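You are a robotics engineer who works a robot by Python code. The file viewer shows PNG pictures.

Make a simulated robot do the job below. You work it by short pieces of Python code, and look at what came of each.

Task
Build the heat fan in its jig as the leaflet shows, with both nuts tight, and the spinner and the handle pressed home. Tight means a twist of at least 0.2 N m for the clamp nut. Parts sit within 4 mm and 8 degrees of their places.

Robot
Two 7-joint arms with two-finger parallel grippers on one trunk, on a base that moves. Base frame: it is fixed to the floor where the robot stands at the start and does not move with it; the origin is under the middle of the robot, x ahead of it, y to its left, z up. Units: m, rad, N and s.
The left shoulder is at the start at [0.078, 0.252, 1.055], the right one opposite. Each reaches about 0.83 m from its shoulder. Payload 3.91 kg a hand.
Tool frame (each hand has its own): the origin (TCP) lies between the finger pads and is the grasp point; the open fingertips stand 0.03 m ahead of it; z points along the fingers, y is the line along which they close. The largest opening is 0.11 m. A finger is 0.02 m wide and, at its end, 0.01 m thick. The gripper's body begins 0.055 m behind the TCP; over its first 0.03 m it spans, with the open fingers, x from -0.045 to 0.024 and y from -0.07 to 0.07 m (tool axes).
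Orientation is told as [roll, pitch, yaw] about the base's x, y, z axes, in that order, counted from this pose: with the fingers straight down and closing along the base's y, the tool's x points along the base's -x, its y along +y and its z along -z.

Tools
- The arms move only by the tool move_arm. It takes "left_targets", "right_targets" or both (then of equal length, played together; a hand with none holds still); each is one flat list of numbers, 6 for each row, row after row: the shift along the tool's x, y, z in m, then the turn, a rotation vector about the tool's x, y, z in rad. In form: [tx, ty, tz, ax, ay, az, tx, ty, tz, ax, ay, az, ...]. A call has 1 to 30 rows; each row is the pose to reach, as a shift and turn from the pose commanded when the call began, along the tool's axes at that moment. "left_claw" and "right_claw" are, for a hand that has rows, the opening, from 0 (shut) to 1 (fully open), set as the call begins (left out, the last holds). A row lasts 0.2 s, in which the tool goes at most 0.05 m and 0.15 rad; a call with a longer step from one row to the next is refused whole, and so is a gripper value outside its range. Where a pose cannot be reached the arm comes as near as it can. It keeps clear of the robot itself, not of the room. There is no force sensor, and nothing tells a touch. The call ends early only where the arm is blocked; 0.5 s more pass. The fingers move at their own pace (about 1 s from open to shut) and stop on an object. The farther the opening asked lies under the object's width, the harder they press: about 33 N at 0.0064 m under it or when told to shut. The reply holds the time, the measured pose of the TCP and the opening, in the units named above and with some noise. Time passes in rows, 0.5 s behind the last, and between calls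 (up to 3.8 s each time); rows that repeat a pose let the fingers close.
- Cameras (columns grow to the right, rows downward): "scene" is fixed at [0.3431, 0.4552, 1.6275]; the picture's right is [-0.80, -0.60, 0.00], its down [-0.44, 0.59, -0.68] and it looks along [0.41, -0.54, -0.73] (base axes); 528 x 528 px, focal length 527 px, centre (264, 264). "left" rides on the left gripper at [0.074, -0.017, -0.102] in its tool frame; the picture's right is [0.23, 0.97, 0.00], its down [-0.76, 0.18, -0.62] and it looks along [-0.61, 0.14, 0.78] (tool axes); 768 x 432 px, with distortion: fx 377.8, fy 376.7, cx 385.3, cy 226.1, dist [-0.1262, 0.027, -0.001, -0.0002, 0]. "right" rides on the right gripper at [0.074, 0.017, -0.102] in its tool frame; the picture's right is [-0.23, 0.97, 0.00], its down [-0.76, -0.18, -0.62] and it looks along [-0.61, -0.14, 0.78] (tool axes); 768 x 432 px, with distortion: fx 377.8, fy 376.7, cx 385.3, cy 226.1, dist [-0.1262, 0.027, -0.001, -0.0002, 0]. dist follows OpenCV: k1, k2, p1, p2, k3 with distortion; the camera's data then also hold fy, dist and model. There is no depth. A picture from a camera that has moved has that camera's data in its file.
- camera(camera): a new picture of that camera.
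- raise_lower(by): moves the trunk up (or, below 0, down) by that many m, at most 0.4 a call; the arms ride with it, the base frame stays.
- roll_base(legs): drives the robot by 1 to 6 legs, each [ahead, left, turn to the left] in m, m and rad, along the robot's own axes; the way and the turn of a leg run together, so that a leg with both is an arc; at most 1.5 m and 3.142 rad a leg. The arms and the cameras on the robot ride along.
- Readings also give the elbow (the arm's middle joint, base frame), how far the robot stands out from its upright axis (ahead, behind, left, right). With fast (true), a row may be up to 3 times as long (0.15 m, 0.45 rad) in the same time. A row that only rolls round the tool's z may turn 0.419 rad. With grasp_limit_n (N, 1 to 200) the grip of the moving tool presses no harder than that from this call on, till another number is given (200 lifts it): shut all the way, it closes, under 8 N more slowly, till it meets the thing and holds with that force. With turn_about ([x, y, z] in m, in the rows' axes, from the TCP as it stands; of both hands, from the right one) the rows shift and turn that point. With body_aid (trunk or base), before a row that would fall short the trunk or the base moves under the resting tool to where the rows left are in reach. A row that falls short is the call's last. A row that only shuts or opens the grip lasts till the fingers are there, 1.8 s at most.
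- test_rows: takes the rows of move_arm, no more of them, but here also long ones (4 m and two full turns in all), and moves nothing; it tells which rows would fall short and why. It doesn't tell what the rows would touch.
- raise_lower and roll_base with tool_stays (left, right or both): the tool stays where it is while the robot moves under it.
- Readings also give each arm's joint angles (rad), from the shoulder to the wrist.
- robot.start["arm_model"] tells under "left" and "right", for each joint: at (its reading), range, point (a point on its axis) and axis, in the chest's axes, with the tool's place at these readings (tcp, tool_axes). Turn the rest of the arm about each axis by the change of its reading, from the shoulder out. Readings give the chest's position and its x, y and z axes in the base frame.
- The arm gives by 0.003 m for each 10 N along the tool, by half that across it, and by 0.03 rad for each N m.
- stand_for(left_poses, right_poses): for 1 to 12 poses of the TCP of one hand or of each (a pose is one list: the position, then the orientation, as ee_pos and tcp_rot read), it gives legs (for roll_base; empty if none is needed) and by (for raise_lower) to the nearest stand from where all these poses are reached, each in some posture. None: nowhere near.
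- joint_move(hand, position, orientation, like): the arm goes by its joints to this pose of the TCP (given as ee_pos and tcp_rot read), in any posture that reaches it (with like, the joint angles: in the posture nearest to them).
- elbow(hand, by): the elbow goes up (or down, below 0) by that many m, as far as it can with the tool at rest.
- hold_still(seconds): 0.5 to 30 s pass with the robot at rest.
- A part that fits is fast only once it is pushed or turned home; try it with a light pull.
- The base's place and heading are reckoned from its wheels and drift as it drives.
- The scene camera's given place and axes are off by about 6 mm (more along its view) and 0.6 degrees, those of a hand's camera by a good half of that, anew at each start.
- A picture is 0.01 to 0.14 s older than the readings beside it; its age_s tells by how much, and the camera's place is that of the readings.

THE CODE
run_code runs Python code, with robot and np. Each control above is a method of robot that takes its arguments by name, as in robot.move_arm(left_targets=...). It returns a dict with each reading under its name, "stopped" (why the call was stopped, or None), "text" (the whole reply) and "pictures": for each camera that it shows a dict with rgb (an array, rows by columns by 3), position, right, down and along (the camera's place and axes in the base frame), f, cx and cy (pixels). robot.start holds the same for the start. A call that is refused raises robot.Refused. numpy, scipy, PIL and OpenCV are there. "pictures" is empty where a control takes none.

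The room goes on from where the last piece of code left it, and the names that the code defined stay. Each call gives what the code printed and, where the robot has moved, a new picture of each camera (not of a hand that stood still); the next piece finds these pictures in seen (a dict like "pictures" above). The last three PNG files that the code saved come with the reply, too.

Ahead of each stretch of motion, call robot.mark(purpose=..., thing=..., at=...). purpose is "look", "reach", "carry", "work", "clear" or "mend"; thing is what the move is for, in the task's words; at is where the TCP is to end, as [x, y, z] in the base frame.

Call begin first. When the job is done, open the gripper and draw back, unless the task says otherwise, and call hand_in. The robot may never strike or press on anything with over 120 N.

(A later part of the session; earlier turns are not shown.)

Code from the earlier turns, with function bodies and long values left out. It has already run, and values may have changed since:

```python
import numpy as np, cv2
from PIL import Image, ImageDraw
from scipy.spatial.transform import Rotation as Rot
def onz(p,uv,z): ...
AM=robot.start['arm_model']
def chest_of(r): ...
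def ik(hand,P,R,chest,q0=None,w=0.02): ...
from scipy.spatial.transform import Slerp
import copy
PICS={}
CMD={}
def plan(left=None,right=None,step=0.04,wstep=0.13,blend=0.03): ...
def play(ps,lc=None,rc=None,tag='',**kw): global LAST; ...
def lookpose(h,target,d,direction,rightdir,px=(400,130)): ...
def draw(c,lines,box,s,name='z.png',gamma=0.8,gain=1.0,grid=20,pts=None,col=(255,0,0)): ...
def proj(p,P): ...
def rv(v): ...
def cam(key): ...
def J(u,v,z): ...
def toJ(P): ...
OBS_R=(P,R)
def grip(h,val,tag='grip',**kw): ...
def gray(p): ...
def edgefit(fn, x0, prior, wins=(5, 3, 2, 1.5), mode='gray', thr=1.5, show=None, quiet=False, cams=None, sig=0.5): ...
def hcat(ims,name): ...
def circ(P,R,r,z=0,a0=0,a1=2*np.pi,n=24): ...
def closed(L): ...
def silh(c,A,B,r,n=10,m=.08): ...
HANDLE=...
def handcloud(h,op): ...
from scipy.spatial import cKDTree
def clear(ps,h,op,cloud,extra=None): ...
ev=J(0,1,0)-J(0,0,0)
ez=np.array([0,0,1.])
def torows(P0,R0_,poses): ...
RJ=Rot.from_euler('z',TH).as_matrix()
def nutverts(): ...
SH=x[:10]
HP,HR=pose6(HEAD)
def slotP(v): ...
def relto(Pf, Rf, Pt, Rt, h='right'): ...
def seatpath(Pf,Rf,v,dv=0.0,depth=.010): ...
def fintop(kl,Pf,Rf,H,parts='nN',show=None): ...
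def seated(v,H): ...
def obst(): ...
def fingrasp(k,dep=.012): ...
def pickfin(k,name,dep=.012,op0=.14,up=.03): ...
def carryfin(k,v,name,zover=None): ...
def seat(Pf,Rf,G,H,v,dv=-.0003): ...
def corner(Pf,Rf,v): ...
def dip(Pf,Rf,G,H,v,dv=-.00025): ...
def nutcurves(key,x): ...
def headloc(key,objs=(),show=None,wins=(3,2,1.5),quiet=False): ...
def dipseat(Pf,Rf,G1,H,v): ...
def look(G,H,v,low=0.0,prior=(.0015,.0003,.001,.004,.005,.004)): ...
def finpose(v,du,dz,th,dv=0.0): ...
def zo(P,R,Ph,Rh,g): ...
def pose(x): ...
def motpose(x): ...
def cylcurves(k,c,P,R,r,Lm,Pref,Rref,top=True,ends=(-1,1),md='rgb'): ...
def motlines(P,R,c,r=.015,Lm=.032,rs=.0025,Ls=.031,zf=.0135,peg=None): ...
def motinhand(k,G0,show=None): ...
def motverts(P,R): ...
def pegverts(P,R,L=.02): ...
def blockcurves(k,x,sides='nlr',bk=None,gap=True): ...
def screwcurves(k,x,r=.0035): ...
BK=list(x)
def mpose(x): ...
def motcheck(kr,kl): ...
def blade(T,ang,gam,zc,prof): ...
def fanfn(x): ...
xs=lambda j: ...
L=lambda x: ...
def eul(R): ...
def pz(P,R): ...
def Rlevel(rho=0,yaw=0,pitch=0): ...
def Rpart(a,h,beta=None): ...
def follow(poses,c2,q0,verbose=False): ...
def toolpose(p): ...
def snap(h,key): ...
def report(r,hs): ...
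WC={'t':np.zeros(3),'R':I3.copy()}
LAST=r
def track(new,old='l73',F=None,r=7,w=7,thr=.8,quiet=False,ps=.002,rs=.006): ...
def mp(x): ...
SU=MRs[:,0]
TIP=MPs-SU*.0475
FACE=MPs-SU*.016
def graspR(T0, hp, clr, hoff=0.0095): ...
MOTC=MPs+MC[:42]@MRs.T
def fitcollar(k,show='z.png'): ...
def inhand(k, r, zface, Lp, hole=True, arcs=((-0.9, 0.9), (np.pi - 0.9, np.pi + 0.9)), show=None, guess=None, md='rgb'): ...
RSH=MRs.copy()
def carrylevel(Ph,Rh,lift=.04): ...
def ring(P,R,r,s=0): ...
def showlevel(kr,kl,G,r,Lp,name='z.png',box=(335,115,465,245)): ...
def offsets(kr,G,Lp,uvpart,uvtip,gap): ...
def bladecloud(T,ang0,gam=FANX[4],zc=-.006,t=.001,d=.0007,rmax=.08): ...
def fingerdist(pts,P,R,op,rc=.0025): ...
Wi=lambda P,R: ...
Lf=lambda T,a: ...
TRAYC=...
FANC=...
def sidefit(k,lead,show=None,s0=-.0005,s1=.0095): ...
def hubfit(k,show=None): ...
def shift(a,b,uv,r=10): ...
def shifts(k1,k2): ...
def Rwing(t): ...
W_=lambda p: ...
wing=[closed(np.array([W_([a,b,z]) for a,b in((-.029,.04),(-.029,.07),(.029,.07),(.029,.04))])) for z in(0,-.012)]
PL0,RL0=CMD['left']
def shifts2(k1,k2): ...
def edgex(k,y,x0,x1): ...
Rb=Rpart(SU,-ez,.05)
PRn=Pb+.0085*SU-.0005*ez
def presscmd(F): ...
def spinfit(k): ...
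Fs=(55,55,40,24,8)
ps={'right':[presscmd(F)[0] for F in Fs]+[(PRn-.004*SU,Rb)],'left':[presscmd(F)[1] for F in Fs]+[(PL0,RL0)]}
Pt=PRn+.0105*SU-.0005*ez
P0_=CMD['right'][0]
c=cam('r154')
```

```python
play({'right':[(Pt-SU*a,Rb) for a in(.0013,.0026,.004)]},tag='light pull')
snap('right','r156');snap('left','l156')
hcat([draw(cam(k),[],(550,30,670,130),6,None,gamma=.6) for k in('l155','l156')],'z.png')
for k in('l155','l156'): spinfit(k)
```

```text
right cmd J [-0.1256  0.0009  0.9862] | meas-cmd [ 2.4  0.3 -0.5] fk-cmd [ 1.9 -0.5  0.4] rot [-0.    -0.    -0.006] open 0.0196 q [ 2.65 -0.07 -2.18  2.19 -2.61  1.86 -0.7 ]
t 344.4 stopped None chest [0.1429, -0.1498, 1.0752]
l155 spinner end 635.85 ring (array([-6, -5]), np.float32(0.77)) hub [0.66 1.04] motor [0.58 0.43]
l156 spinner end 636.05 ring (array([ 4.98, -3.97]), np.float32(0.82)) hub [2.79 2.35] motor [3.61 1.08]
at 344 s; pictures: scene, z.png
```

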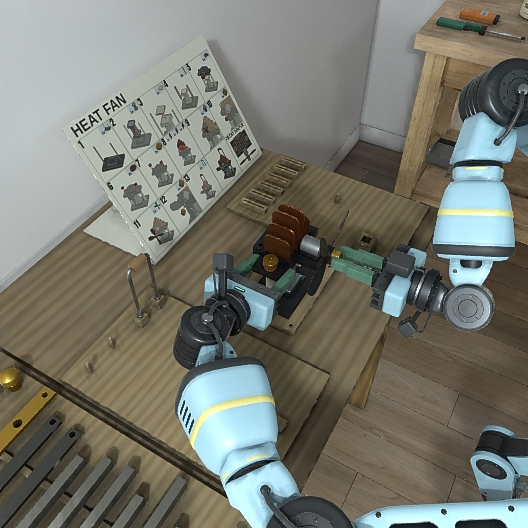

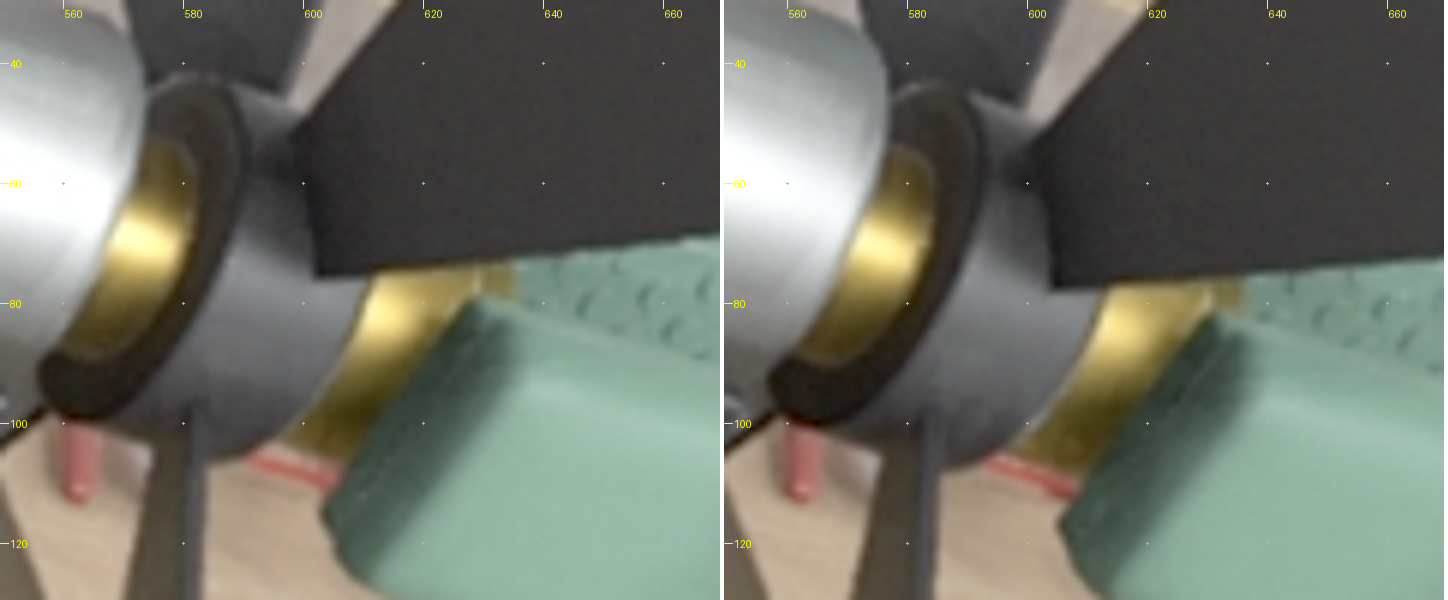

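```python
print(WC, toJ(OBS_R[0]), (RJ.T@OBS_R[1]).round(2))
ks=[k for k in PICS if k[0] in 'rl']
Hc=J(.176,.183,.93);out=[]
for k in ks:
    try:c=cam(k)
    except Exception as e: continue
    d=Hc-c['position']
    if d@c['along']<=.05: continue
    uv=proj(c,np.array([J(.176,.183,.87),J(.176,.183,1.0)]))
    if (uv>0).all() and (uv[:,0]<768).all() and (uv[:,1]<300).all() and (d@c['along'])/np.linalg.norm(d)>.6: out.append((k,round(np.linalg.norm(d),2),uv.round().tolist()))
print(out)
```

```text
{'t': array([-0.001 , -0.0013,  0.    ]), 'R': array([[ 1.    ,  0.0025,  0.    ],
       [-0.0025,  1.    , -0.    ],
       [-0.    ,  0.    ,  1.    ]])} [-0.0909 -0.1989  1.0188] [[-0.22  0.85 -0.48]
 [ 0.11  0.51  0.86]
 [ 0.97  0.13 -0.2 ]]
[('r1', np.float64(0.56), [[690.0, 180.0], [764.0, 246.0]]), ('l14', np.float64(0.19), [[231.0, 32.0], [79.0, 128.0]]), ('r82', np.float64(0.39), [[632.0, 186.0], [711.0, 289.0]]), ('r83', np.float64(0.39), [[632.0, 188.0], [710.0, 293.0]]), ('r87', np.float64(0.39), [[611.0, 180.0], [682.0, 279.0]]), ('r88', np.float64(0.39), [[610.0, 182.0], [682.0, 280.0]]), ('r105', np.float64(0.39), [[600.0, 183.0], [664.0, 284.0]]), ('r106', np.float64(0.39), [[600.0, 189.0], [665.0, 292.0]]), ('r107', np.float64(0.39), [[602.0, 189.0], [667.0, 292.0]]), ('r108', np.float64(0.39), [[601.0, 191.0], [665.0, 295.0]]), ('r121', np.float64(0.47), [[567.0, 36.0], [587.0, 154.0]]), ('r122', np.float64(0.46), [[570.0, 32.0], [590.0, 153.0]]), ('r123', np.float64(0.43), [[578.0, 22.0], [599.0, 151.0]]), ('r128', np.float64(0.47), [[566.0, 36.0], [585.0, 153.0]]), ('r129', np.float64(0.46), [[568.0, 33.0], [587.0, 154.0]]), ('r130', np.float64(0.45), [[575.0, 27.0], [595.0, 153.0]]), ('r131', np.float64(0.45), [[575.0, 28.0], [595.0, 153.0]]), ('r132',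 np.float64(0.44), [[576.0, 28.0], [595.0, 154.0]]), ('r136', np.float64(0.47), [[568.0, 33.0], [587.0, 152.0]]), ('r137', np.float64(0.47), [[567.0, 35.0], [586.0, 154.0]]), ('r138', np.float64(0.46), [[568.0, 35.0], [587.0, 154.0]]), ('r139', np.float64(0.46), [[569.0, 34.0], [588.0, 154.0]]), ('r140', np.float64(0.47), [[568.0, 34.0], [587.0, 153.0]]), ('r141', np.float64(0.46), [[570.0, 32.0], [589.0, 152.0]]), ('r142', np.float64(0.45), [[569.0, 28.0], [589.0, 150.0]]), ('r143', np.float64(0.45), [[571.0, 25.0], [590.0, 148.0]]), ('r144', np.float64(0.46), [[570.0, 29.0], [590.0, 150.0]]), ('r145', np.float64(0.46), [[570.0, 28.0], [589.0, 150.0]]), ('r146', np.float64(0.46), [[570.0, 28.0], [589.0, 150.0]]), ('r147', np.float64(0.45), [[570.0, 29.0], [589.0, 151.0]]), ('r148', np.float64(0.45), [[571.0, 30.0], [591.0, 153.0]]), ('r149', np.float64(0.45), [[570.0, 27.0], [590.0, 150.0]])]
at 344 s; pictures: none, as the robot has not moved
```

```python
hcat([draw(cam('l14'),[],(30,0,300,220),3,None,gamma=.7),draw(cam('r132'),[],(530,0,640,175),5,None,gamma=.7)],'z.png')
hcat([draw(cam('r106'),[],(560,150,710,320),4,None,gamma=.7),draw(cam('r82'),[],(590,150,760,320),4,None,gamma=.7)],'y.png')
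s=robot.camera(camera='scene')['pictures']['scene']
im=Image.fromarray(s['rgb']);hcat([im.crop((110,240,180,340)).resize((560,800),Image.LANCZOS),im.crop((170,120,260,230)).resize((630,770),Image.LANCZOS)],'x.png')
```

```text
at 344 s; pictures: z.png, y.png, x.png
```

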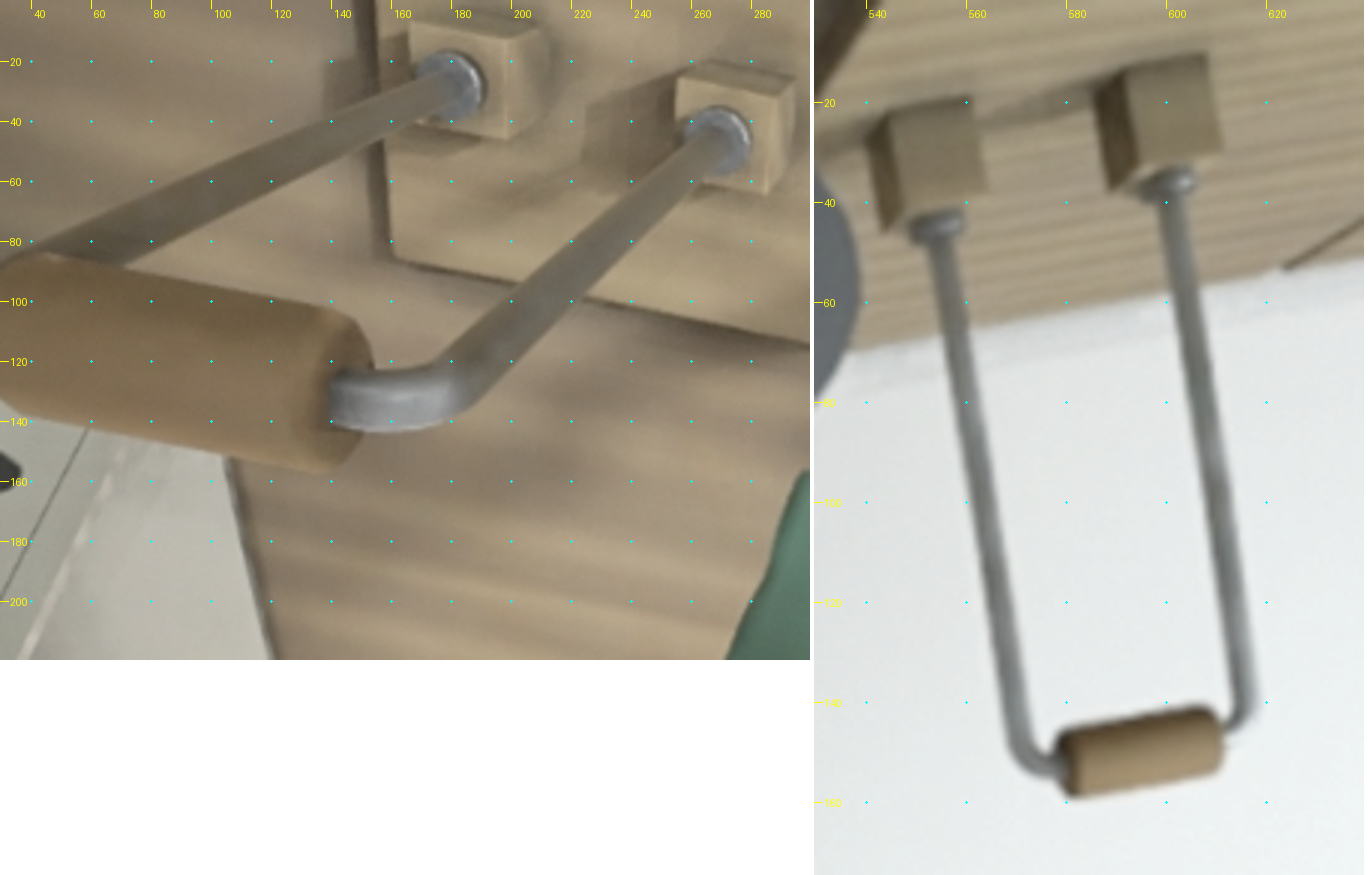

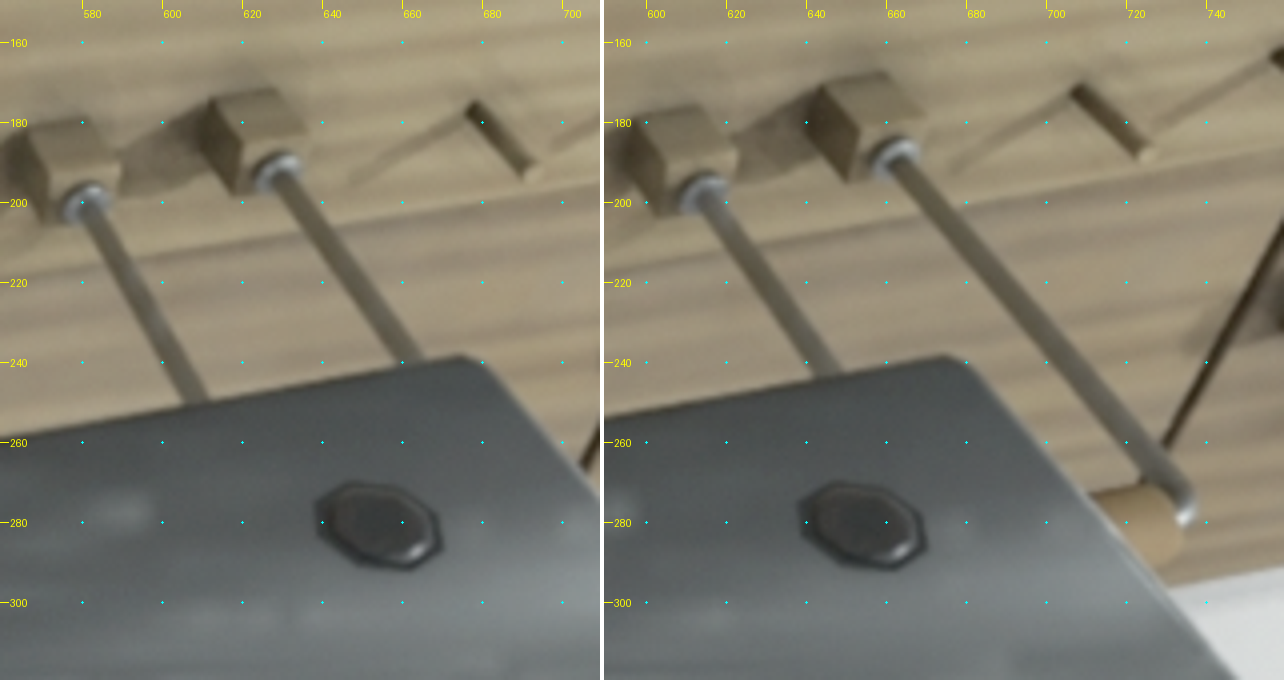

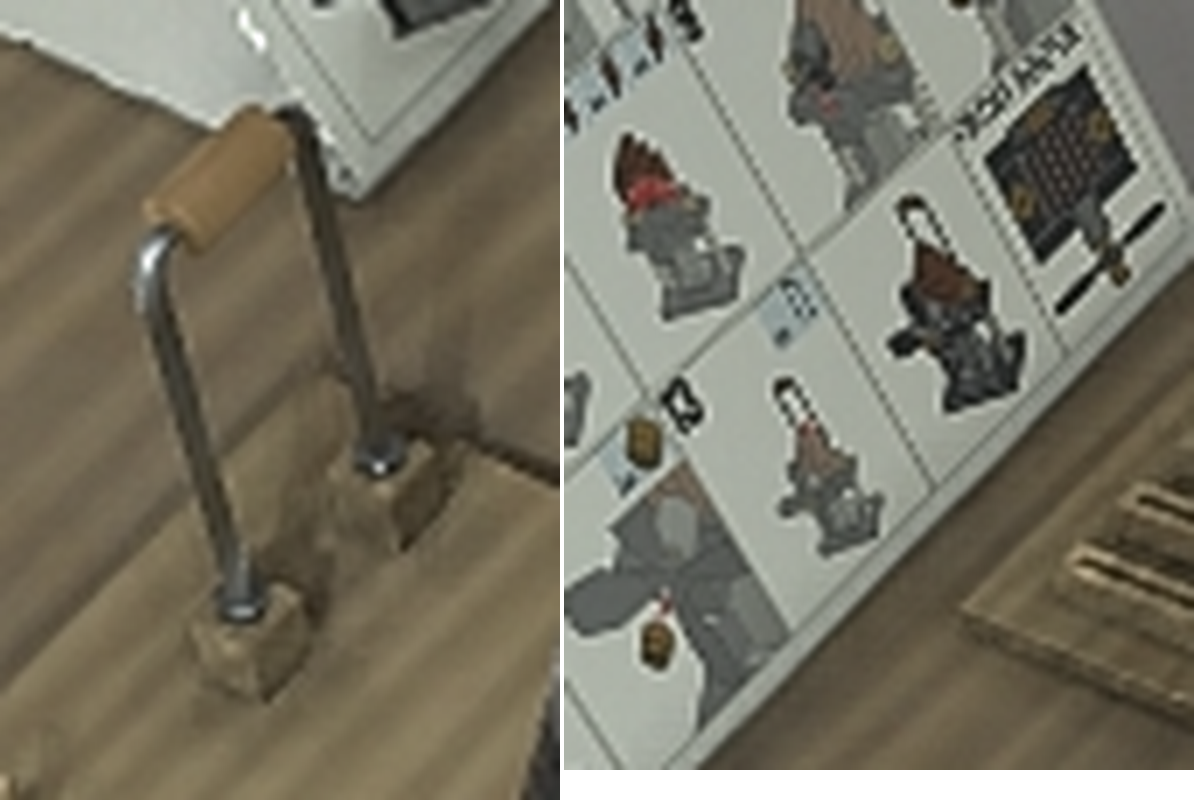

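```python
def hpose(x): return np.array(x[:3]),RJ@rv(x[3:6])
def handlecurves(k,x,legs=(.012,.098),grip_=True,collar=True,sg=(-1,1),n=12):
    # x: P(3) at collar top centre, rotvec(3), leg r, grip height, grip r, grip half length, collar r
    c=cam(k);P,R=hpose(x);W=lambda p:P+R@np.array(p);o=[]
    for s in sg:
        o+=[(k,q,0,'rgb') for q in silh(c,W([0,s*.024,legs[0]]),W([0,s*.024,legs[1]]),x[6],n,0)]
        if collar:
            v=R.T@(c['position']-P);a=np.arctan2(v[1],v[0])
            o+=[(k,circ(W([0,s*.024,-.001]),R,x[10],0,a+sg_*1.0,a+sg_*2.1,4),0,'rgb') for sg_ in(-1,1)]
    if grip_:
        o+=[(k,q,0,'rgb') for q in silh(c,W([0,-.013,x[7]]),W([0,.013,x[7]]),x[8],8,0)]
    return o
x0=[*J(.176,.183,.882),0,0,0,.0028,.113,.0075,.017,.0055]
fn=lambda x:handlecurves('l14',x,(.012,.07))+handlecurves('r132',x)+handlecurves('r106',x,(.012,.055),False)+handlecurves('r82',x,(.012,.05),False)
HX=edgefit(fn,x0,[.003]*3+[.02]*3+[.0005,.003,.001,.001,.001],wins=(5,3,2,1.5),show='z.png')
print(toJ(HX[:3]),HX[3:6].round(4),HX[6:]*1e3)
Pq,Rq=hpose(HX);print('grip centre',toJ(Pq+Rq@[0,0,HX[7]]))
```

```text
edgefit n 279 of 288 med|e| 0.28 out 21
[0.1763 0.1834 0.8843] [ 0.0036 -0.0024 -0.0071] [  2.8399 110.6436   7.8901  17.       5.8944]
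grip centre [0.176  0.183  0.9949]
at 344 s; pictures: none, as the robot has not moved
```

```python
GCH=Pq+Rq@[0,0,HX[7]]
HOLE=HP+HR@[0,-.039,.00575];print(toJ(HOLE))
def Rhand(t,lam,Rf=RJ):
    # t: angle of the fingers from -v towards down (t>90deg: pointing to +v); lam: lean ahead; family by sign
    z=np.array([np.sin(t)*np.sin(lam),-np.cos(t),-np.sin(t)*np.cos(lam)]);y=-np.array([np.cos(lam),0,np.sin(lam)]);return Rf@np.c_[np.cross(y,z),y,z]
FLIP=np.diag([-1.,-1,1])
ch=chest_of(LAST);q0=LAST['left_joint angles'];print(AM['left']['range'])
hd=np.array([np.cos(.126),np.sin(.126),0])
for d in(0,.1,.15,.2,.25):
  c2=(ch[0]+d*hd,ch[1])
  for t,lam,fl in((45,0,0),(60,0,0),(75,0,0),(90,0,0),(75,20,0),(90,20,0),(90,0,1),(90,20,1)):
    R=Rhand(np.radians(t),np.radians(lam));R=R@FLIP if fl else R
    o=[];q=q0 if not fl else [1.5,.6,-1,1.2,0,1,1.]
    for G_ in(GCH,GCH+.06*ez,HOLE+.145*ez,HOLE+.11*ez):
        q,e1,e2,mg,el=ik('left',G_-.018*R[:,2],R,c2,q);o.append('%.0f/%.2f'%(e1*1e3+e2*300,mg))
    print(d,t,lam,fl,o,q.round(2))
```

```text
[ 0.0385 -0.0004  0.9655]
[[-1.15192, 2.96706], [-0.40143, 2.56563], [-2.56563, 2.56563], [0.03491, 2.51327], [-2.86234, 2.86234], [-2.00713, 2.00713], [-3.00197, 3.00197]]
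0 45 0 0 ['94/0.15', '105/0.15', '0/0.57', '0/0.62'] [ 2.33  0.22 -1.39  0.85 -0.95  1.37 -0.9 ]
0 60 0 0 ['95/0.15', '109/0.15', '0/0.37', '0/0.46'] [ 2.46  0.06 -1.58  0.64 -0.95  1.52 -0.93]
0 75 0 0 ['99/0.15', '114/0.15', '19/0.15', '5/0.16'] [ 2.51 -0.23 -1.85  0.19 -0.9   1.74 -1.09]
0 90 0 0 ['104/0.15', '120/0.15', '44/0.10', '29/0.09'] [ 2.54 -0.31 -1.95  0.19 -1.01  1.82 -1.07]
0 75 20 0 ['17/0.15', '33/0.15', '0/0.45', '0/0.53'] [ 2.44  0.15 -1.44  1.07 -1.51  1.45 -0.67]
0 90 20 0 ['20/0.15', '36/0.15', '0/0.34', '0/0.39'] [ 2.54 -0.01 -1.6   0.9  -1.51  1.58 -0.67]
0 90 0 1 ['104/0.15', '120/0.15', '44/0.10', '29/0.09'] [ 2.54 -0.31 -1.97  0.19 -0.99  1.82  2.07]
0 90 20 1 ['20/0.15', '36/0.15', '0/0.34', '0/0.39'] [ 2.54 -0.01 -1.61  0.9  -1.5   1.57  2.47]
0.1 45 0 0 ['0/0.52', '0/0.40', '0/0.54', '0/0.65'] [ 2.32  0.48 -1.37  1.47 -1.02  1.19 -0.56]
0.1 60 0 0 ['0/0.47', '0/0.32', '0/0.47', '0/0.57'] [ 2.4   0.35 -1.39  1.36 -1.12  1.42 -0.49]
0.1 75 0 0 ['0/0.41', '2/0.16', '0/0.37', '0/0.43'] [ 2.53  0.21 -1.54  1.22 -1.11  1.58 -0.51]
0.1 90 0 0 ['0/0.33', '9/0.15', '0/0.24', '0/0.30'] [ 2.65  0.04 -1.74  1.05 -1.05  1.71 -0.57]
0.1 75 20 0 ['0/0.59', '0/0.55', '0/0.46', '0/0.51'] [ 2.45  0.31 -1.39  1.56 -1.51  1.5  -0.33]
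0.1 90 20 0 ['0/0.54', '0/0.48', '0/0.33', '0/0.38'] [ 2.58  0.17 -1.54  1.44 -1.48  1.63 -0.31]
0.1 90 0 1 ['0/0.33', '9/0.15', '0/0.24', '0/0.29'] [ 2.68  0.04 -1.78  1.05 -1.01  1.69  2.56]
0.1 90 20 1 ['0/0.56', '0/0.47', '0/0.23', '0/0.18'] [ 2.63  0.17 -1.61  1.44 -1.42  1.57  2.83]
0.15 45 0 0 ['0/0.66', '0/0.55', '0/0.58', '0/0.68'] [ 2.29  0.55 -1.3   1.7  -1.1   1.17 -0.39]
0.15 60 0 0 ['0/0.57', '0/0.46', '0/0.50', '0/0.59'] [ 2.38  0.42 -1.33  1.59 -1.16  1.41 -0.33]
0.15 75 0 0 ['0/0.48', '0/0.37', '0/0.38', '0/0.44'] [ 2.52  0.29 -1.46  1.46 -1.13  1.57 -0.33]
0.15 90 0 0 ['0/0.39', '0/0.30', '0/0.25', '0/0.30'] [ 2.65  0.13 -1.64  1.32 -1.07  1.7  -0.38]
0.15 75 20 0 ['0/0.60', '0/0.56', '0/0.44', '0/0.49'] [ 2.47  0.35 -1.36  1.75 -1.5   1.52 -0.18]
0.15 90 20 0 ['0/0.53', '0/0.44', '0/0.31', '0/0.36'] [ 2.61  0.21 -1.51  1.63 -1.44  1.65 -0.16]
0.15 90 0 1 ['0/0.39', '0/0.30', '0/0.22', '0/0.25'] [ 2.71  0.13 -1.73  1.32 -1.    1.65  2.73]
0.15 90 20 1 ['0/0.52', '0/0.44', '0/0.08', '0/0.04'] [ 2.72  0.21 -1.65  1.63 -1.33  1.53  2.96]
0.2 45 0 0 ['0/0.71', '0/0.62', '0/0.59', '0/0.62'] [ 2.27  0.6  -1.25  1.89 -1.15  1.14 -0.23]
0.2 60 0 0 ['0/0.61', '0/0.49', '0/0.52', '0/0.60'] [ 2.36  0.47 -1.27  1.78 -1.18  1.4  -0.17]
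0.2 75 0 0 ['0/0.50', '0/0.39', '0/0.39', '0/0.44'] [ 2.51  0.34 -1.4   1.66 -1.13  1.56 -0.17]
0.2 90 0 0 ['0/0.40', '0/0.30', '0/0.25', '0/0.30'] [ 2.65  0.19 -1.56  1.52 -1.07  1.7  -0.21]
0.2 75 20 0 ['0/0.61', '0/0.54', '0/0.42', '0/0.47'] [ 2.49  0.37 -1.33  1.91 -1.47  1.54 -0.03]
0.2 90 20 0 ['0/0.51', '0/0.41', '0/0.29', '0/0.33'] [ 2.63  0.23 -1.46  1.79 -1.4   1.67 -0.01]
0.2 90 0 1 ['0/0.40', '0/0.31', '0/0.16', '0/0.14'] [ 2.77  0.18 -1.72  1.52 -0.94  1.59  2.86]
0.2 90 20 1 ['0/0.38', '0/0.41', '0/0.00', '6/0.00'] [ 2.97  0.21 -1.84  1.77 -1.12  1.34  3.  ]
0.25 45 0 0 ['0/0.73', '0/0.67', '0/0.51', '0/0.45'] [ 2.27  0.63 -1.2   2.07 -1.19  1.12 -0.07]
0.25 60 0 0 ['0/0.63', '0/0.51', '0/0.53', '0/0.56'] [ 2.36  0.49 -1.21  1.95 -1.19  1.39 -0.01]
0.25 75 0 0 ['0/0.50', '0/0.39', '0/0.40', '0/0.45'] [ 2.5   0.36 -1.33  1.83 -1.12  1.56 -0.01]
0.25 90 0 0 ['0/0.39', '0/0.29', '0/0.25', '0/0.31'] [ 2.64  0.22 -1.48  1.69 -1.05  1.7  -0.05]
0.25 75 20 0 ['0/0.58', '0/0.52', '0/0.40', '0/0.45'] [ 2.51  0.37 -1.28  2.05 -1.43  1.56  0.12]
0.25 90 20 0 ['0/0.48', '0/0.38', '0/0.26', '0/0.31'] [ 2.65  0.23 -1.41  1.92 -1.34  1.7   0.14]
0.25 90 0 1 ['0/0.40', '0/0.30', '0/0.04', '0/0.03'] [ 2.85  0.22 -1.71  1.69 -0.88  1.52  2.97]
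0.25 90 20 1 ['0/0.26', '0/0.31', '34/0.00', '45/0.00'] [ 2.97  0.24 -1.76  1.84 -1.07  1.38  3.  ]
at 344 s; pictures: none, as the robot has not moved
```

```python
DB=.17;c2=(ch[0]+DB*hd,ch[1]);qr=LAST['right_joint angles']
OB=np.r_[obst(),FANC,MOTC,TRAYC];TO_=cKDTree(OB);hc=handcloud('right',.031)
Rl=Rhand(np.pi/2,0);LHC=np.concatenate([HOLE+z*ez+handcloud('left',.03)@Rl.T for z in(.125,.16)]+[np.array([HOLE+s*.024*ev+z*ez for s in(-1,1) for z in np.arange(0,.15,.01)])]);TL2=cKDTree(LHC)
res=[];tg=HOLE+.008*ez
for az in(-8,10,20,30):
  for el in(20,32,45):
    dv=RJ@np.array([-np.sin(np.radians(az))*np.cos(np.radians(el)),np.cos(np.radians(az))*np.cos(np.radians(el)),-np.sin(np.radians(el))])
    r0=np.cross(dv,ez);r0/=np.linalg.norm(r0)
    for d in(.19,.23):
      for ro in range(0,360,20):
        for px in((200,130),(400,70),(600,110)):
            P,R=lookpose('right',tg,d,dv,Rot.from_rotvec(dv*np.radians(ro)).apply(r0),px)
            sw=np.concatenate([P-a*hd+hc@R.T for a in(0,.04,.08,.12,DB)])
            cl=TO_.query(sw)[0].min();cl2=TL2.query(P+hc@R.T)[0].min();zmin=sw[:,2].min()
            if cl<.03 or cl2<.04 or zmin<.9: continue
            ang=np.linalg.norm(Rot.from_matrix(R@CMD['right'][1].T).as_rotvec())
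            res.append((ang,az,el,d,ro,px,P,R,cl,cl2))
res.sort(key=lambda r:r[0]);print(len(res));n=0
GOOD=[]
for r in res[:260]:
    q,e1,e2,mg,el=ik('right',r[6],r[7],c2,qr)
    if e1>.001 or mg<.15: continue
    GOOD.append(r);print(len(GOOD)-1,round(r[0],2),r[1:6],toJ(r[6]).round(3),'cl',round(r[8],3),round(r[9],3),'mg',round(mg,2),q.round(2),'z',(RJ.T@r[7][:,2]).round(2));n+=1
    if n>24:break
```

```text
0
at 344 s; pictures: none, as the robot has not moved
```

```python
print(len(OB),[ (np.array([toJ(p) for p in c_]).min(0).round(3),np.array([toJ(p) for p in c_]).max(0).round(3)) for c_ in(TRAYC,FANC)])
res=[];st=[]
for az in(-8,10,20,30):
  for el in(20,32,45):
    dv=RJ@np.array([-np.sin(np.radians(az))*np.cos(np.radians(el)),np.cos(np.radians(az))*np.cos(np.radians(el)),-np.sin(np.radians(el))])
    r0=np.cross(dv,ez);r0/=np.linalg.norm(r0)
    for d in(.22,.25,.28):
      for ro in range(0,360,20):
        for px in((150,130),(400,60),(650,110)):
            P,R=lookpose('right',tg,d,dv,Rot.from_rotvec(dv*np.radians(ro)).apply(r0),px)
            sw=np.concatenate([P-a*hd+hc@R.T for a in(0,.04,.08,.12,DB)])
            cl=TO_.query(sw)[0].min();cl2=TL2.query(P+hc@R.T)[0].min();zmin=sw[:,2].min();st.append((cl,cl2,zmin))
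            if cl<.025 or cl2<.04 or zmin<.895: continue
            ang=np.linalg.norm(Rot.from_matrix(R@CMD['right'][1].T).as_rotvec())
            res.append((ang,az,el,d,ro,px,P,R,cl,cl2))
print(np.percentile(st,[50,90,100],axis=0))
res.sort(key=lambda r:r[0]);print(len(res));n=0
GOOD=[]
for r in res[:260]:
    q,e1,e2,mg,el=ik('right',r[6],r[7],c2,qr)
    if e1>.001 or mg<.15: continue
    GOOD.append(r);print(len(GOOD)-1,round(r[0],2),r[1:6],toJ(r[6]).round(3),'cl',round(r[8],3),round(r[9],3),'mg',round(mg,2),q.round(2),'z',(RJ.T@r[7][:,2]).round(2));n+=1
    if n>24:break
```

```text
13513 [(array([-0.2  , -0.35 ,  0.859]), array([0.2  , 0.09 , 0.886])), (array([-0.087, -0.078,  0.908]), array([-0.071,  0.079,  1.064]))]
[[0.0301 0.0515 1.002 ]
 [0.0639 0.1039 1.0604]
 [0.0787 0.1386 1.1117]]
767
0 1.17 (-8, 20, 0.25, 160, (650, 110)) [ 0.074 -0.127  1.077] cl 0.041 0.056 mg 0.21 [ 2.71  1.02 -1.91  2.31 -2.21  0.63 -2.79] z [ 0.72  0.58 -0.39]
1 1.3 (-8, 20, 0.25, 220, (650, 110)) [ 0.092 -0.155  1.008] cl 0.043 0.08 mg 0.2 [ 2.01  0.84 -1.09  1.91 -1.52  1.38 -2.8 ] z [ 0.26  0.48 -0.84]
2 1.3 (-8, 20, 0.28, 220, (650, 110)) [ 0.088 -0.183  1.018] cl 0.071 0.085 mg 0.15 [ 1.94  0.88 -0.96  1.91 -1.51  1.47 -2.85] z [ 0.26  0.48 -0.84]
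3 1.37 (-8, 32, 0.28, 220, (650, 110)) [ 0.09  -0.17   1.053] cl 0.068 0.049 mg 0.19 [ 2.25  0.78 -1.23  1.81 -1.45  1.58 -2.81] z [ 0.24  0.29 -0.93]
4 1.49 (-8, 20, 0.25, 240, (650, 110)) [ 0.081 -0.162  0.985] cl 0.049 0.097 mg 0.34 [ 1.93  0.8  -1.03  1.8  -1.37  1.52 -2.66] z [ 0.04  0.5  -0.87]
5 1.49 (-8, 20, 0.28, 240, (650, 110)) [ 0.077 -0.19   0.995] cl 0.073 0.1 mg 0.3 [ 1.91  0.86 -0.98  1.8  -1.34  1.56 -2.7 ] z [ 0.04  0.5  -0.87]
6 1.51 (10, 20, 0.25, 140, (650, 110)) [ 0.088 -0.109  1.091] cl 0.036 0.043 mg 0.19 [ 2.78  0.99 -2.15  2.12 -2.66 -0.02 -2.78] z [ 0.5   0.85 -0.18]
7 1.52 (-8, 32, 0.25, 240, (650, 110)) [ 0.081 -0.157  1.017] cl 0.046 0.049 mg 0.39 [ 2.26  0.74 -1.34  1.72 -1.28  1.58 -2.61] z [ 0.02  0.31 -0.95]
8 1.52 (-8, 32, 0.28, 240, (650, 110)) [ 0.078 -0.182  1.033] cl 0.074 0.059 mg 0.35 [ 2.29  0.79 -1.34  1.72 -1.24  1.62 -2.65] z [ 0.02  0.31 -0.95]
9 1.72 (-8, 20, 0.22, 260, (650, 110)) [ 0.066 -0.138  0.956] cl 0.029 0.081 mg 0.5 [ 1.92  0.76 -1.14  1.71 -1.2   1.5  -2.47] z [-0.17  0.55 -0.82]
10 1.72 (-8, 20, 0.25, 260, (650, 110)) [ 0.062 -0.166  0.967] cl 0.042 0.105 mg 0.47 [ 1.94  0.82 -1.13  1.72 -1.16  1.54 -2.51] z [-0.17  0.55 -0.82]
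11 1.72 (-8, 20, 0.28, 260, (650, 110)) [ 0.058 -0.194  0.977] cl 0.054 0.126 mg 0.44 [ 1.95  0.88 -1.12  1.72 -1.12  1.57 -2.55] z [-0.17  0.55 -0.82]
12 1.73 (-8, 32, 0.22, 260, (650, 110)) [ 0.065 -0.139  0.984] cl 0.032 0.048 mg 0.45 [ 2.23  0.7  -1.43  1.65 -1.1   1.56 -2.41] z [-0.2   0.37 -0.91]
13 1.73 (-8, 32, 0.25, 260, (650, 110)) [ 0.062 -0.164  1.   ] cl 0.053 0.072 mg 0.42 [ 2.28  0.76 -1.45  1.66 -1.06  1.59 -2.45] z [-0.2   0.37 -0.91]
14 1.73 (-8, 32, 0.28, 260, (650, 110)) [ 0.058 -0.189  1.016] cl 0.077 0.086 mg 0.39 [ 2.33  0.81 -1.48  1.66 -1.02  1.62 -2.49] z [-0.2   0.37 -0.91]
15 1.75 (-8, 32, 0.28, 260, (400, 60)) [ 0.066 -0.139  1.065] cl 0.055 0.044 mg 0.45 [ 1.76  0.69 -0.66  1.69 -1.12  1.55 -2.49] z [-0.12  0.81 -0.57]
16 1.9 (-8, 32, 0.25, 280, (400, 60)) [ 0.068 -0.123  1.036] cl 0.026 0.063 mg 0.59 [ 1.68  0.7  -0.7   1.72 -1.09  1.42 -2.22] z [-0.13  0.86 -0.5 ]
17 1.9 (-8, 32, 0.28, 280, (400, 60)) [ 0.064 -0.148  1.052] cl 0.055 0.076 mg 0.56 [ 1.72  0.77 -0.7   1.71 -1.03  1.45 -2.24] z [-0.13  0.86 -0.5 ]
18 1.96 (-8, 45, 0.22, 280, (650, 110)) [ 0.042 -0.138  1.006] cl 0.03 0.042 mg 0.36 [ 2.44  0.62 -1.7   1.56 -0.82  1.64 -2.16] z [-0.4   0.26 -0.88]
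19 1.96 (-8, 45, 0.25, 280, (650, 110)) [ 0.039 -0.159  1.027] cl 0.051 0.053 mg 0.32 [ 2.5   0.66 -1.73  1.56 -0.78  1.68 -2.19] z [-0.4   0.26 -0.88]
20 1.96 (-8, 45, 0.28, 280, (650, 110)) [ 0.036 -0.18   1.048] cl 0.076 0.059 mg 0.28 [ 2.56  0.7  -1.76  1.55 -0.74  1.73 -2.21] z [-0.4   0.26 -0.88]
21 1.96 (-8, 32, 0.22, 280, (650, 110)) [ 0.041 -0.142  0.974] cl 0.032 0.081 mg 0.46 [ 2.2   0.74 -1.48  1.64 -0.9   1.55 -2.23] z [-0.37  0.45 -0.81]
22 1.96 (-8, 32, 0.25, 280, (650, 110)) [ 0.037 -0.167  0.99 ] cl 0.054 0.097 mg 0.43 [ 2.26  0.8  -1.52  1.64 -0.85  1.58 -2.27] z [-0.37  0.45 -0.81]
23 1.96 (-8, 32, 0.28, 280, (650, 110)) [ 0.034 -0.192  1.006] cl 0.079 0.105 mg 0.4 [ 2.33  0.85 -1.57  1.64 -0.8   1.61 -2.31] z [-0.37  0.45 -0.81]
24 1.97 (-8, 20, 0.25, 280, (400, 60)) [ 0.066 -0.133  1.01 ] cl 0.029 0.075 mg 0.54 [ 1.38  0.58 -0.38  1.75 -1.17  1.47 -2.32] z [-0.12  0.94 -0.32]
at 344 s; pictures: none, as the robot has not moved
```

```python
DB=.148
sc=cam('s13') if 's13' in PICS else None
print('leaflet bottom corners',toJ(onz(sc,(154,264),.8505)).round(3),toJ(onz(sc,(263,153),.8505)).round(3))
OBR2=GOOD[7][6:8]
Rl=Rhand(np.pi/2,0,Rq);PLH=GCH+.07*ez
PRpre,PLpre=OBR2[0]-DB*hd,PLH-DB*hd
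P,R=CMD['right'];sl=Slerp([0,1],Rot.from_matrix([R,OBR2[1]]))
Pr0=Pt-.0005*SU
wr=[(Pr0-.04*SU,R,.02,.015),(J(-.175,-.10,1.02),sl(.5).as_matrix(),.04,.05),(PRpre,OBR2[1],.04)]
wl=[(PL0-.05*RL0[:,2],RL0,.02,.02),(PLpre,Rl,.04)]
ps=plan(left=wl,right=wr,wstep=.135);print(len(ps['right']),toJ(PRpre),toJ(PLpre))
print(clear(ps,'right',.031,OB));print(clear(ps,'left',.079,np.r_[OB,HANDLE]))
print(robot.test_rows(right_targets=torows(*CMD['right'],ps['right']),left_targets=torows(*CMD['left'],ps['left']))['text'])
sw={'left':[(PLpre+a*hd,Rl) for a in np.linspace(0,DB,8)],'right':[(PRpre+a*hd,OBR2[1]) for a in np.linspace(0,DB,8)]}
print(clear(sw,'left',.079,np.r_[OB,HANDLE]),clear(sw,'right',.031,OB))
print(LAST['text'])
```

```text
leaflet bottom corners [0.251 0.079 0.85 ] [ 0.248 -0.348  0.85 ]
14 [-0.0666 -0.1579  1.0168] [0.028  0.1816 1.0649]
[21, 36, 40, 46, 47, 48, 49, 49, 43, 35, 28, 31, 40, 45]
[10, 11, 25, 32, 38, 44, 52, 59, 68, 77, 86, 96, 104, 104]
every row is in reach
[104, 85, 67, 50, 39, 37, 41, 54] [45, 51, 60, 56, 57, 63, 69, 76]
time_s: 344.4
left_ee_pos: [0.6853, -0.009, 0.9583]
left_tcp_rot: [-0.006, 1.326, 1.688]
left_opening: 0.0579
left_joint angles: [1.916, 0.63, -1.391, 1.319, -0.49, 0.925, -1.379]
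left_elbow: [0.3868, 0.3035, 1.0093]
right_ee_pos: [0.5719, -0.0954, 0.9857]
right_tcp_rot: [-0.006, -1.521, 0.109]
right_opening: 0.0196
right_joint angles: [2.648, -0.068, -2.182, 2.189, -2.613, 1.864, -0.705]
right_elbow: [0.4786, -0.3126, 1.2113]
right joints allow a turn about the tool's z of: [4.014, -0.698]
trunk travel left (down, up): [-0.328, 0.186]
robot x, y, heading: [0.0845, -0.1548, 0.126]
stands out: [0.672, 0.311, 0.498, 0.315]
chest position: [0.1429, -0.1498, 1.0752]
chest axes: [[0.8398, 0.106, -0.5325], [-0.1253, 0.9921, -0.0001], [0.5283, 0.0668, 0.8464]]
at 344 s; pictures: scene
```

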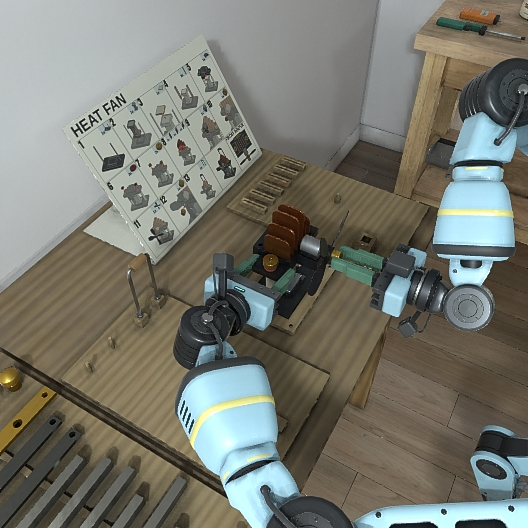

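```python
robot.mark(purpose='clear',thing='spinner',at=list(map(float,Pr0-.04*SU)))
play({'right':[(Pr0-.001*SU,Rb)]*3},rc=.28,tag='release spinner',grasp_limit_n=200)
play({'left':[(PL0,RL0)]*2},lc=.72,tag='release head')
snap('left','l157');snap('right','r157')
spinfit('l153');spinfit('l157');shifts2('l145','l157')
c=cam('l157')
hcat([draw(c,wing+[ring(TIP,RSH,.003),ring(FACE,RSH,.014)],(230,0,700,260),3,None,gamma=.6)],'z.png')
```

```text
right cmd J [-0.1231  0.0009  0.9862] | meas-cmd [ 0.4 -0.6  0.2] fk-cmd [-0.6 -0.5  1.2] rot [-0.    -0.    -0.004] open 0.0307 q [ 2.65 -0.07 -2.18  2.19 -2.61  1.86 -0.71]
t 345.2 stopped None chest [0.1426, -0.1498, 1.0753]
left cmd J [-0.      0.0733  0.9584] | meas-cmd [ 0.5 -0.5 -0.2] fk-cmd [-0.6 -0.3  0.6] rot [-0.002 -0.003  0.   ] open 0.079 q [ 1.92  0.62 -1.39  1.31 -0.49  0.94 -1.38]
t 346.0 stopped None chest [0.1424, -0.15, 1.0753]
l153 spinner end 635.92 ring (array([0.94, 1.09]), np.float32(0.99)) hub [0.68 1.17] motor [0.61 0.4 ]
l157 spinner end 634.86 ring (array([ 0.34, -0.53]), np.float32(0.96)) hub [-0.02  0.85] motor [-0.11  0.81]
{'hub': [-0.73, 1.48], 'nut': [-0.55, 1.7], 'hole': [-1.13, 1.6], 'motor': [-1.14, 1.22], 'tray': [-1.78, 0.52], 'leaf': [-2.13, 0.33], 'leg': [-1.81, 1.13], 'basec': [-0.88, 1.72]}
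at 346 s; pictures: scene, right, left, z.png
```

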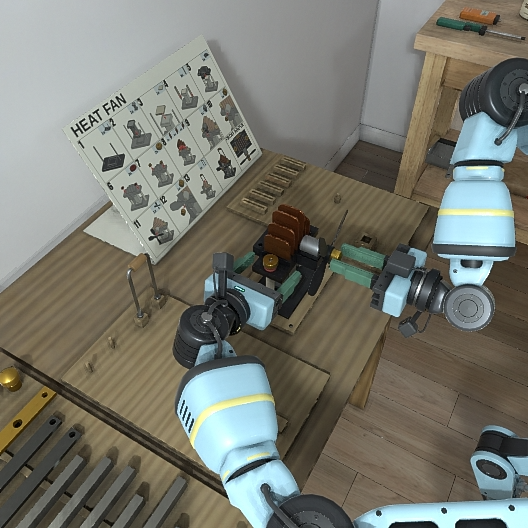

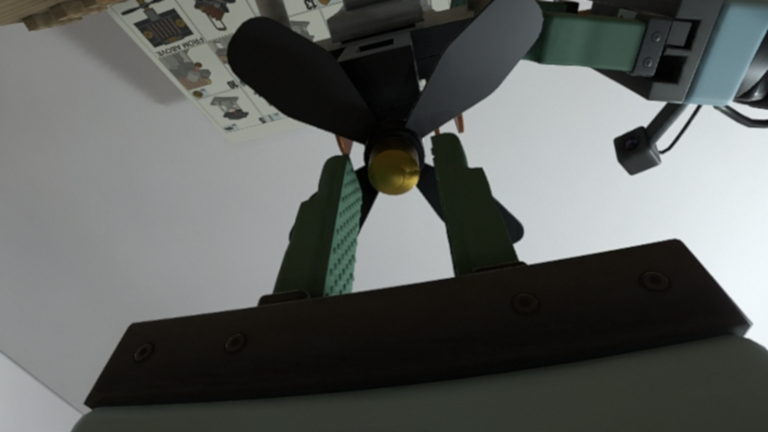

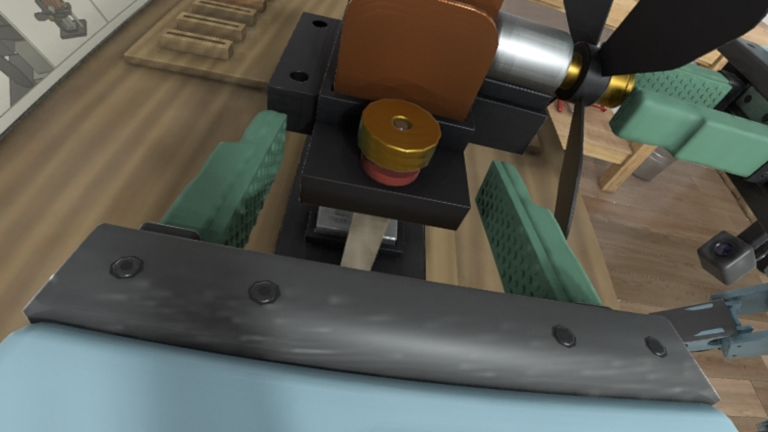

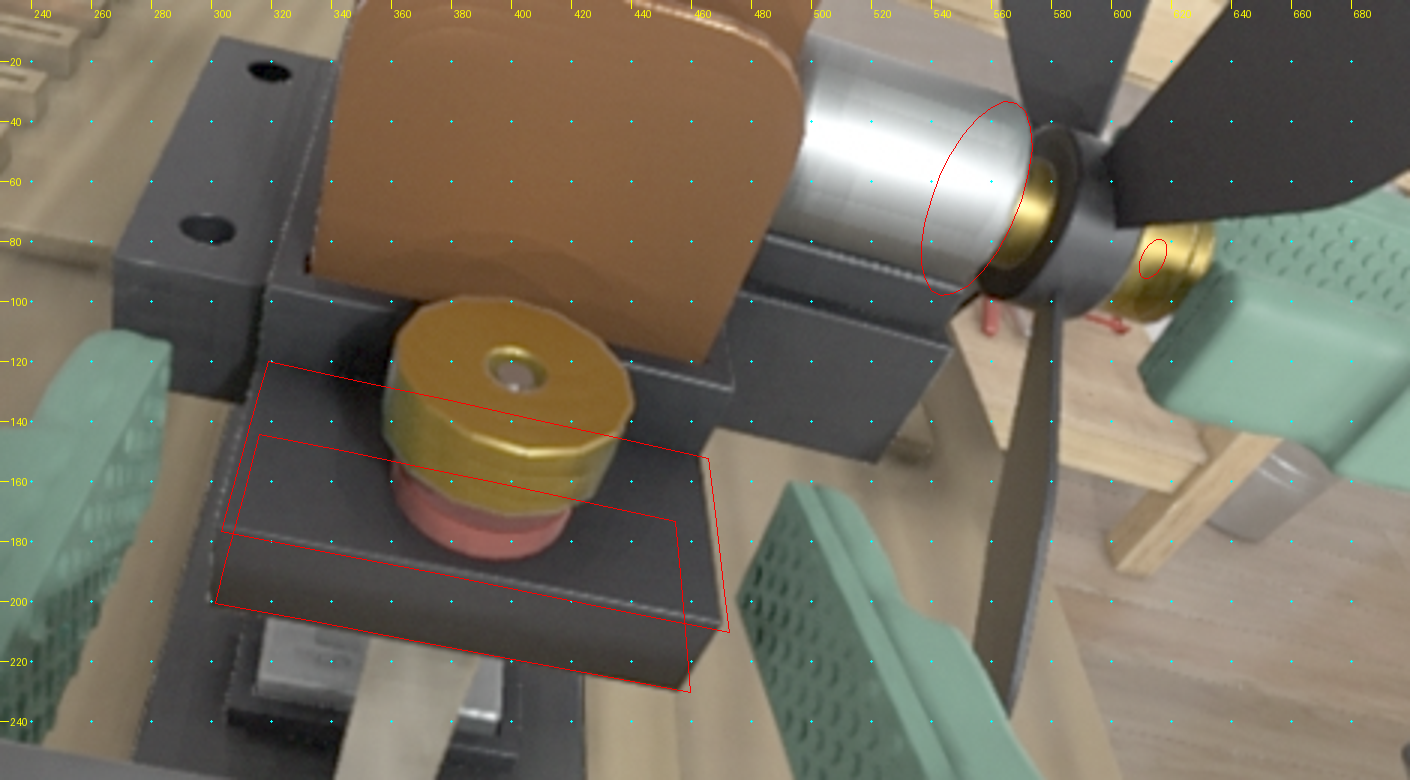

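```python
ps=plan(left=wl,right=wr,wstep=.135)
robot.mark(purpose='reach',thing='handle',at=list(map(float,PLH)))
play(ps,tag='pre-roll')
snap('left','l158');snap('right','r158')
print(LAST['text'].split('robot x')[1][:120])
if not LAST['stopped']:
    WC=copy.deepcopy(WC)
    r=robot.roll_base(legs=[[DB,0,0]]);LAST=r;print(r['stopped'],r['robot x, y, heading'])
    snap('left','l159');snap('right','r159')
    for h,k0,k1 in(('left','l158','l159'),('right','r158','r159')):
        a=toolpose(PICS[k0]);b=toolpose(PICS[k1]);print(h,toJ(b[0]).round(4),(RJ.T@(b[0]-a[0])).round(4),Rot.from_matrix(b[1]@a[1].T).as_rotvec().round(4))
```

```text
left cmd J [0.028  0.1816 1.0649] | meas-cmd [-0.9  1.1  1.3] fk-cmd [ 0.5 -0.5  2.6] rot [-0.002 -0.003  0.002] open 0.079 q [ 2.59  0.29 -1.89  0.89 -1.12  1.71 -1.02]
right cmd J [-0.0666 -0.1579  1.0168] | meas-cmd [-0.3 -1.2 -1. ] fk-cmd [-0.6 -1.   0.5] rot [ 0.004 -0.001  0.003] open 0.0307 q [ 2.48  0.7  -1.66  1.61 -1.12  1.42 -2.74]
t 349.3 stopped None chest [0.1433, -0.1506, 1.0748]
, y, heading: [0.0844, -0.1548, 0.126]
stands out: [0.701, 0.311, 0.396, 0.513]
chest position: [0.1433, -0.1506, 1.0748
None [0.2324, -0.1412, 0.123]
left [0.1762 0.1837 1.0657] [ 0.148   0.0016 -0.001 ] [-0.0002  0.0007  0.0004]
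right [ 0.0818 -0.1565  1.0166] [0.1485 0.0026 0.0001] [-0.0009 -0.0013 -0.0005]
at 351 s; pictures: scene, right, left
```

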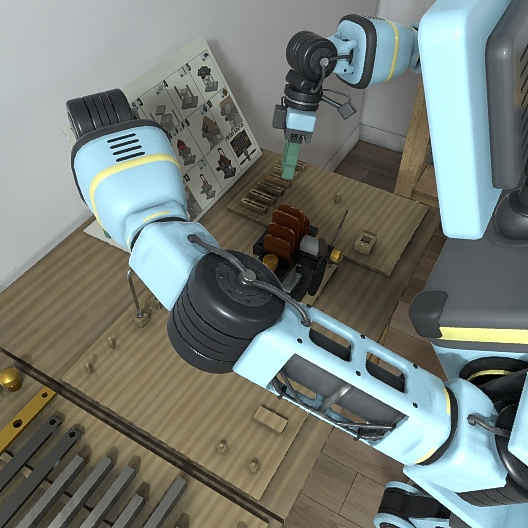

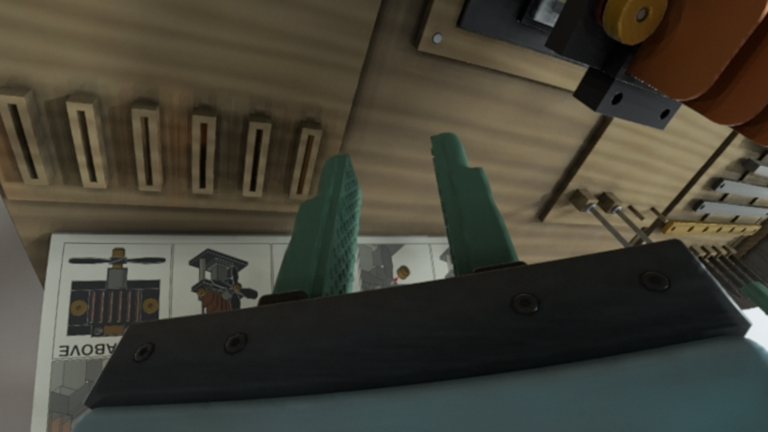

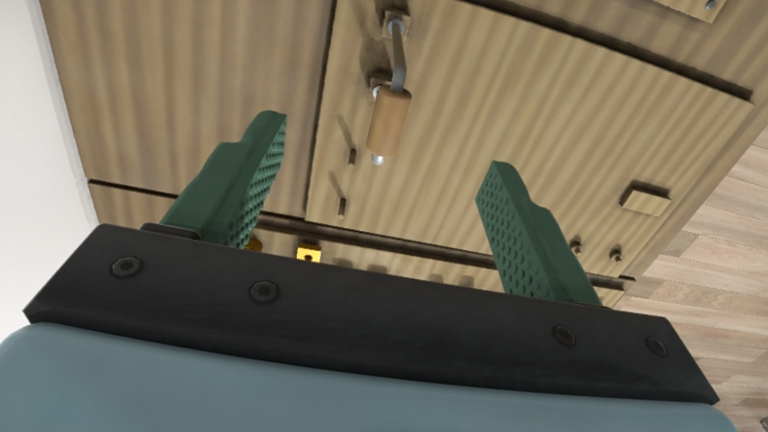

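```python
for h,k0,k1 in(('left','l158','l159'),('right','r158','r159')):
    a=toolpose(PICS[k0]);b=toolpose(PICS[k1]);CMD[h]=(CMD[h][0]+b[0]-a[0],b[1]@a[1].T@CMD[h][1])
c=cam('l159');Pq,Rq=hpose(HX)
def hlines(P,R,c,x=HX):
    W=lambda p:P+R@np.array(p);L=[]
    for s in(-1,1):
        L+=silh(c,W([0,s*.024,0]),W([0,s*.024,.1]),x[6],4,0)+[closed(circ(W([0,s*.024,0]),R,x[10]))]
        L+=[closed(circ(W([0,s*x[9],x[7]]),R@np.array([[0,1,0],[0,0,1],[1,0,0.]]),x[8]))]
    return L+silh(c,W([0,-x[9],x[7]]),W([0,x[9],x[7]]),x[8],4,0)
def holes(P=None,R=None):
    P=HP if P is None else P;R=HR if R is None else R
    return [closed(circ(P+R@[s*.024,-.039,.00575],R,.0035)) for s in(-1,1)]
hcat([draw(c,hlines(Pq,Rq,c),(340,0,450,180),5,None,gamma=.7),draw(cam('r159'),holes()+hlines(Pq,Rq,cam('r159')),(540,0,740,250),4,None,gamma=.5)],'z.png')
print(BK,SH)
```

```text
[np.float64(15.75301733766284), np.float64(66.9003175323493)] [ 1.8946 25.4871  9.8409  8.3116 47.9657  5.7452 39.0486 23.9703  3.4928 18.3   ]
at 351 s; pictures: z.png
```

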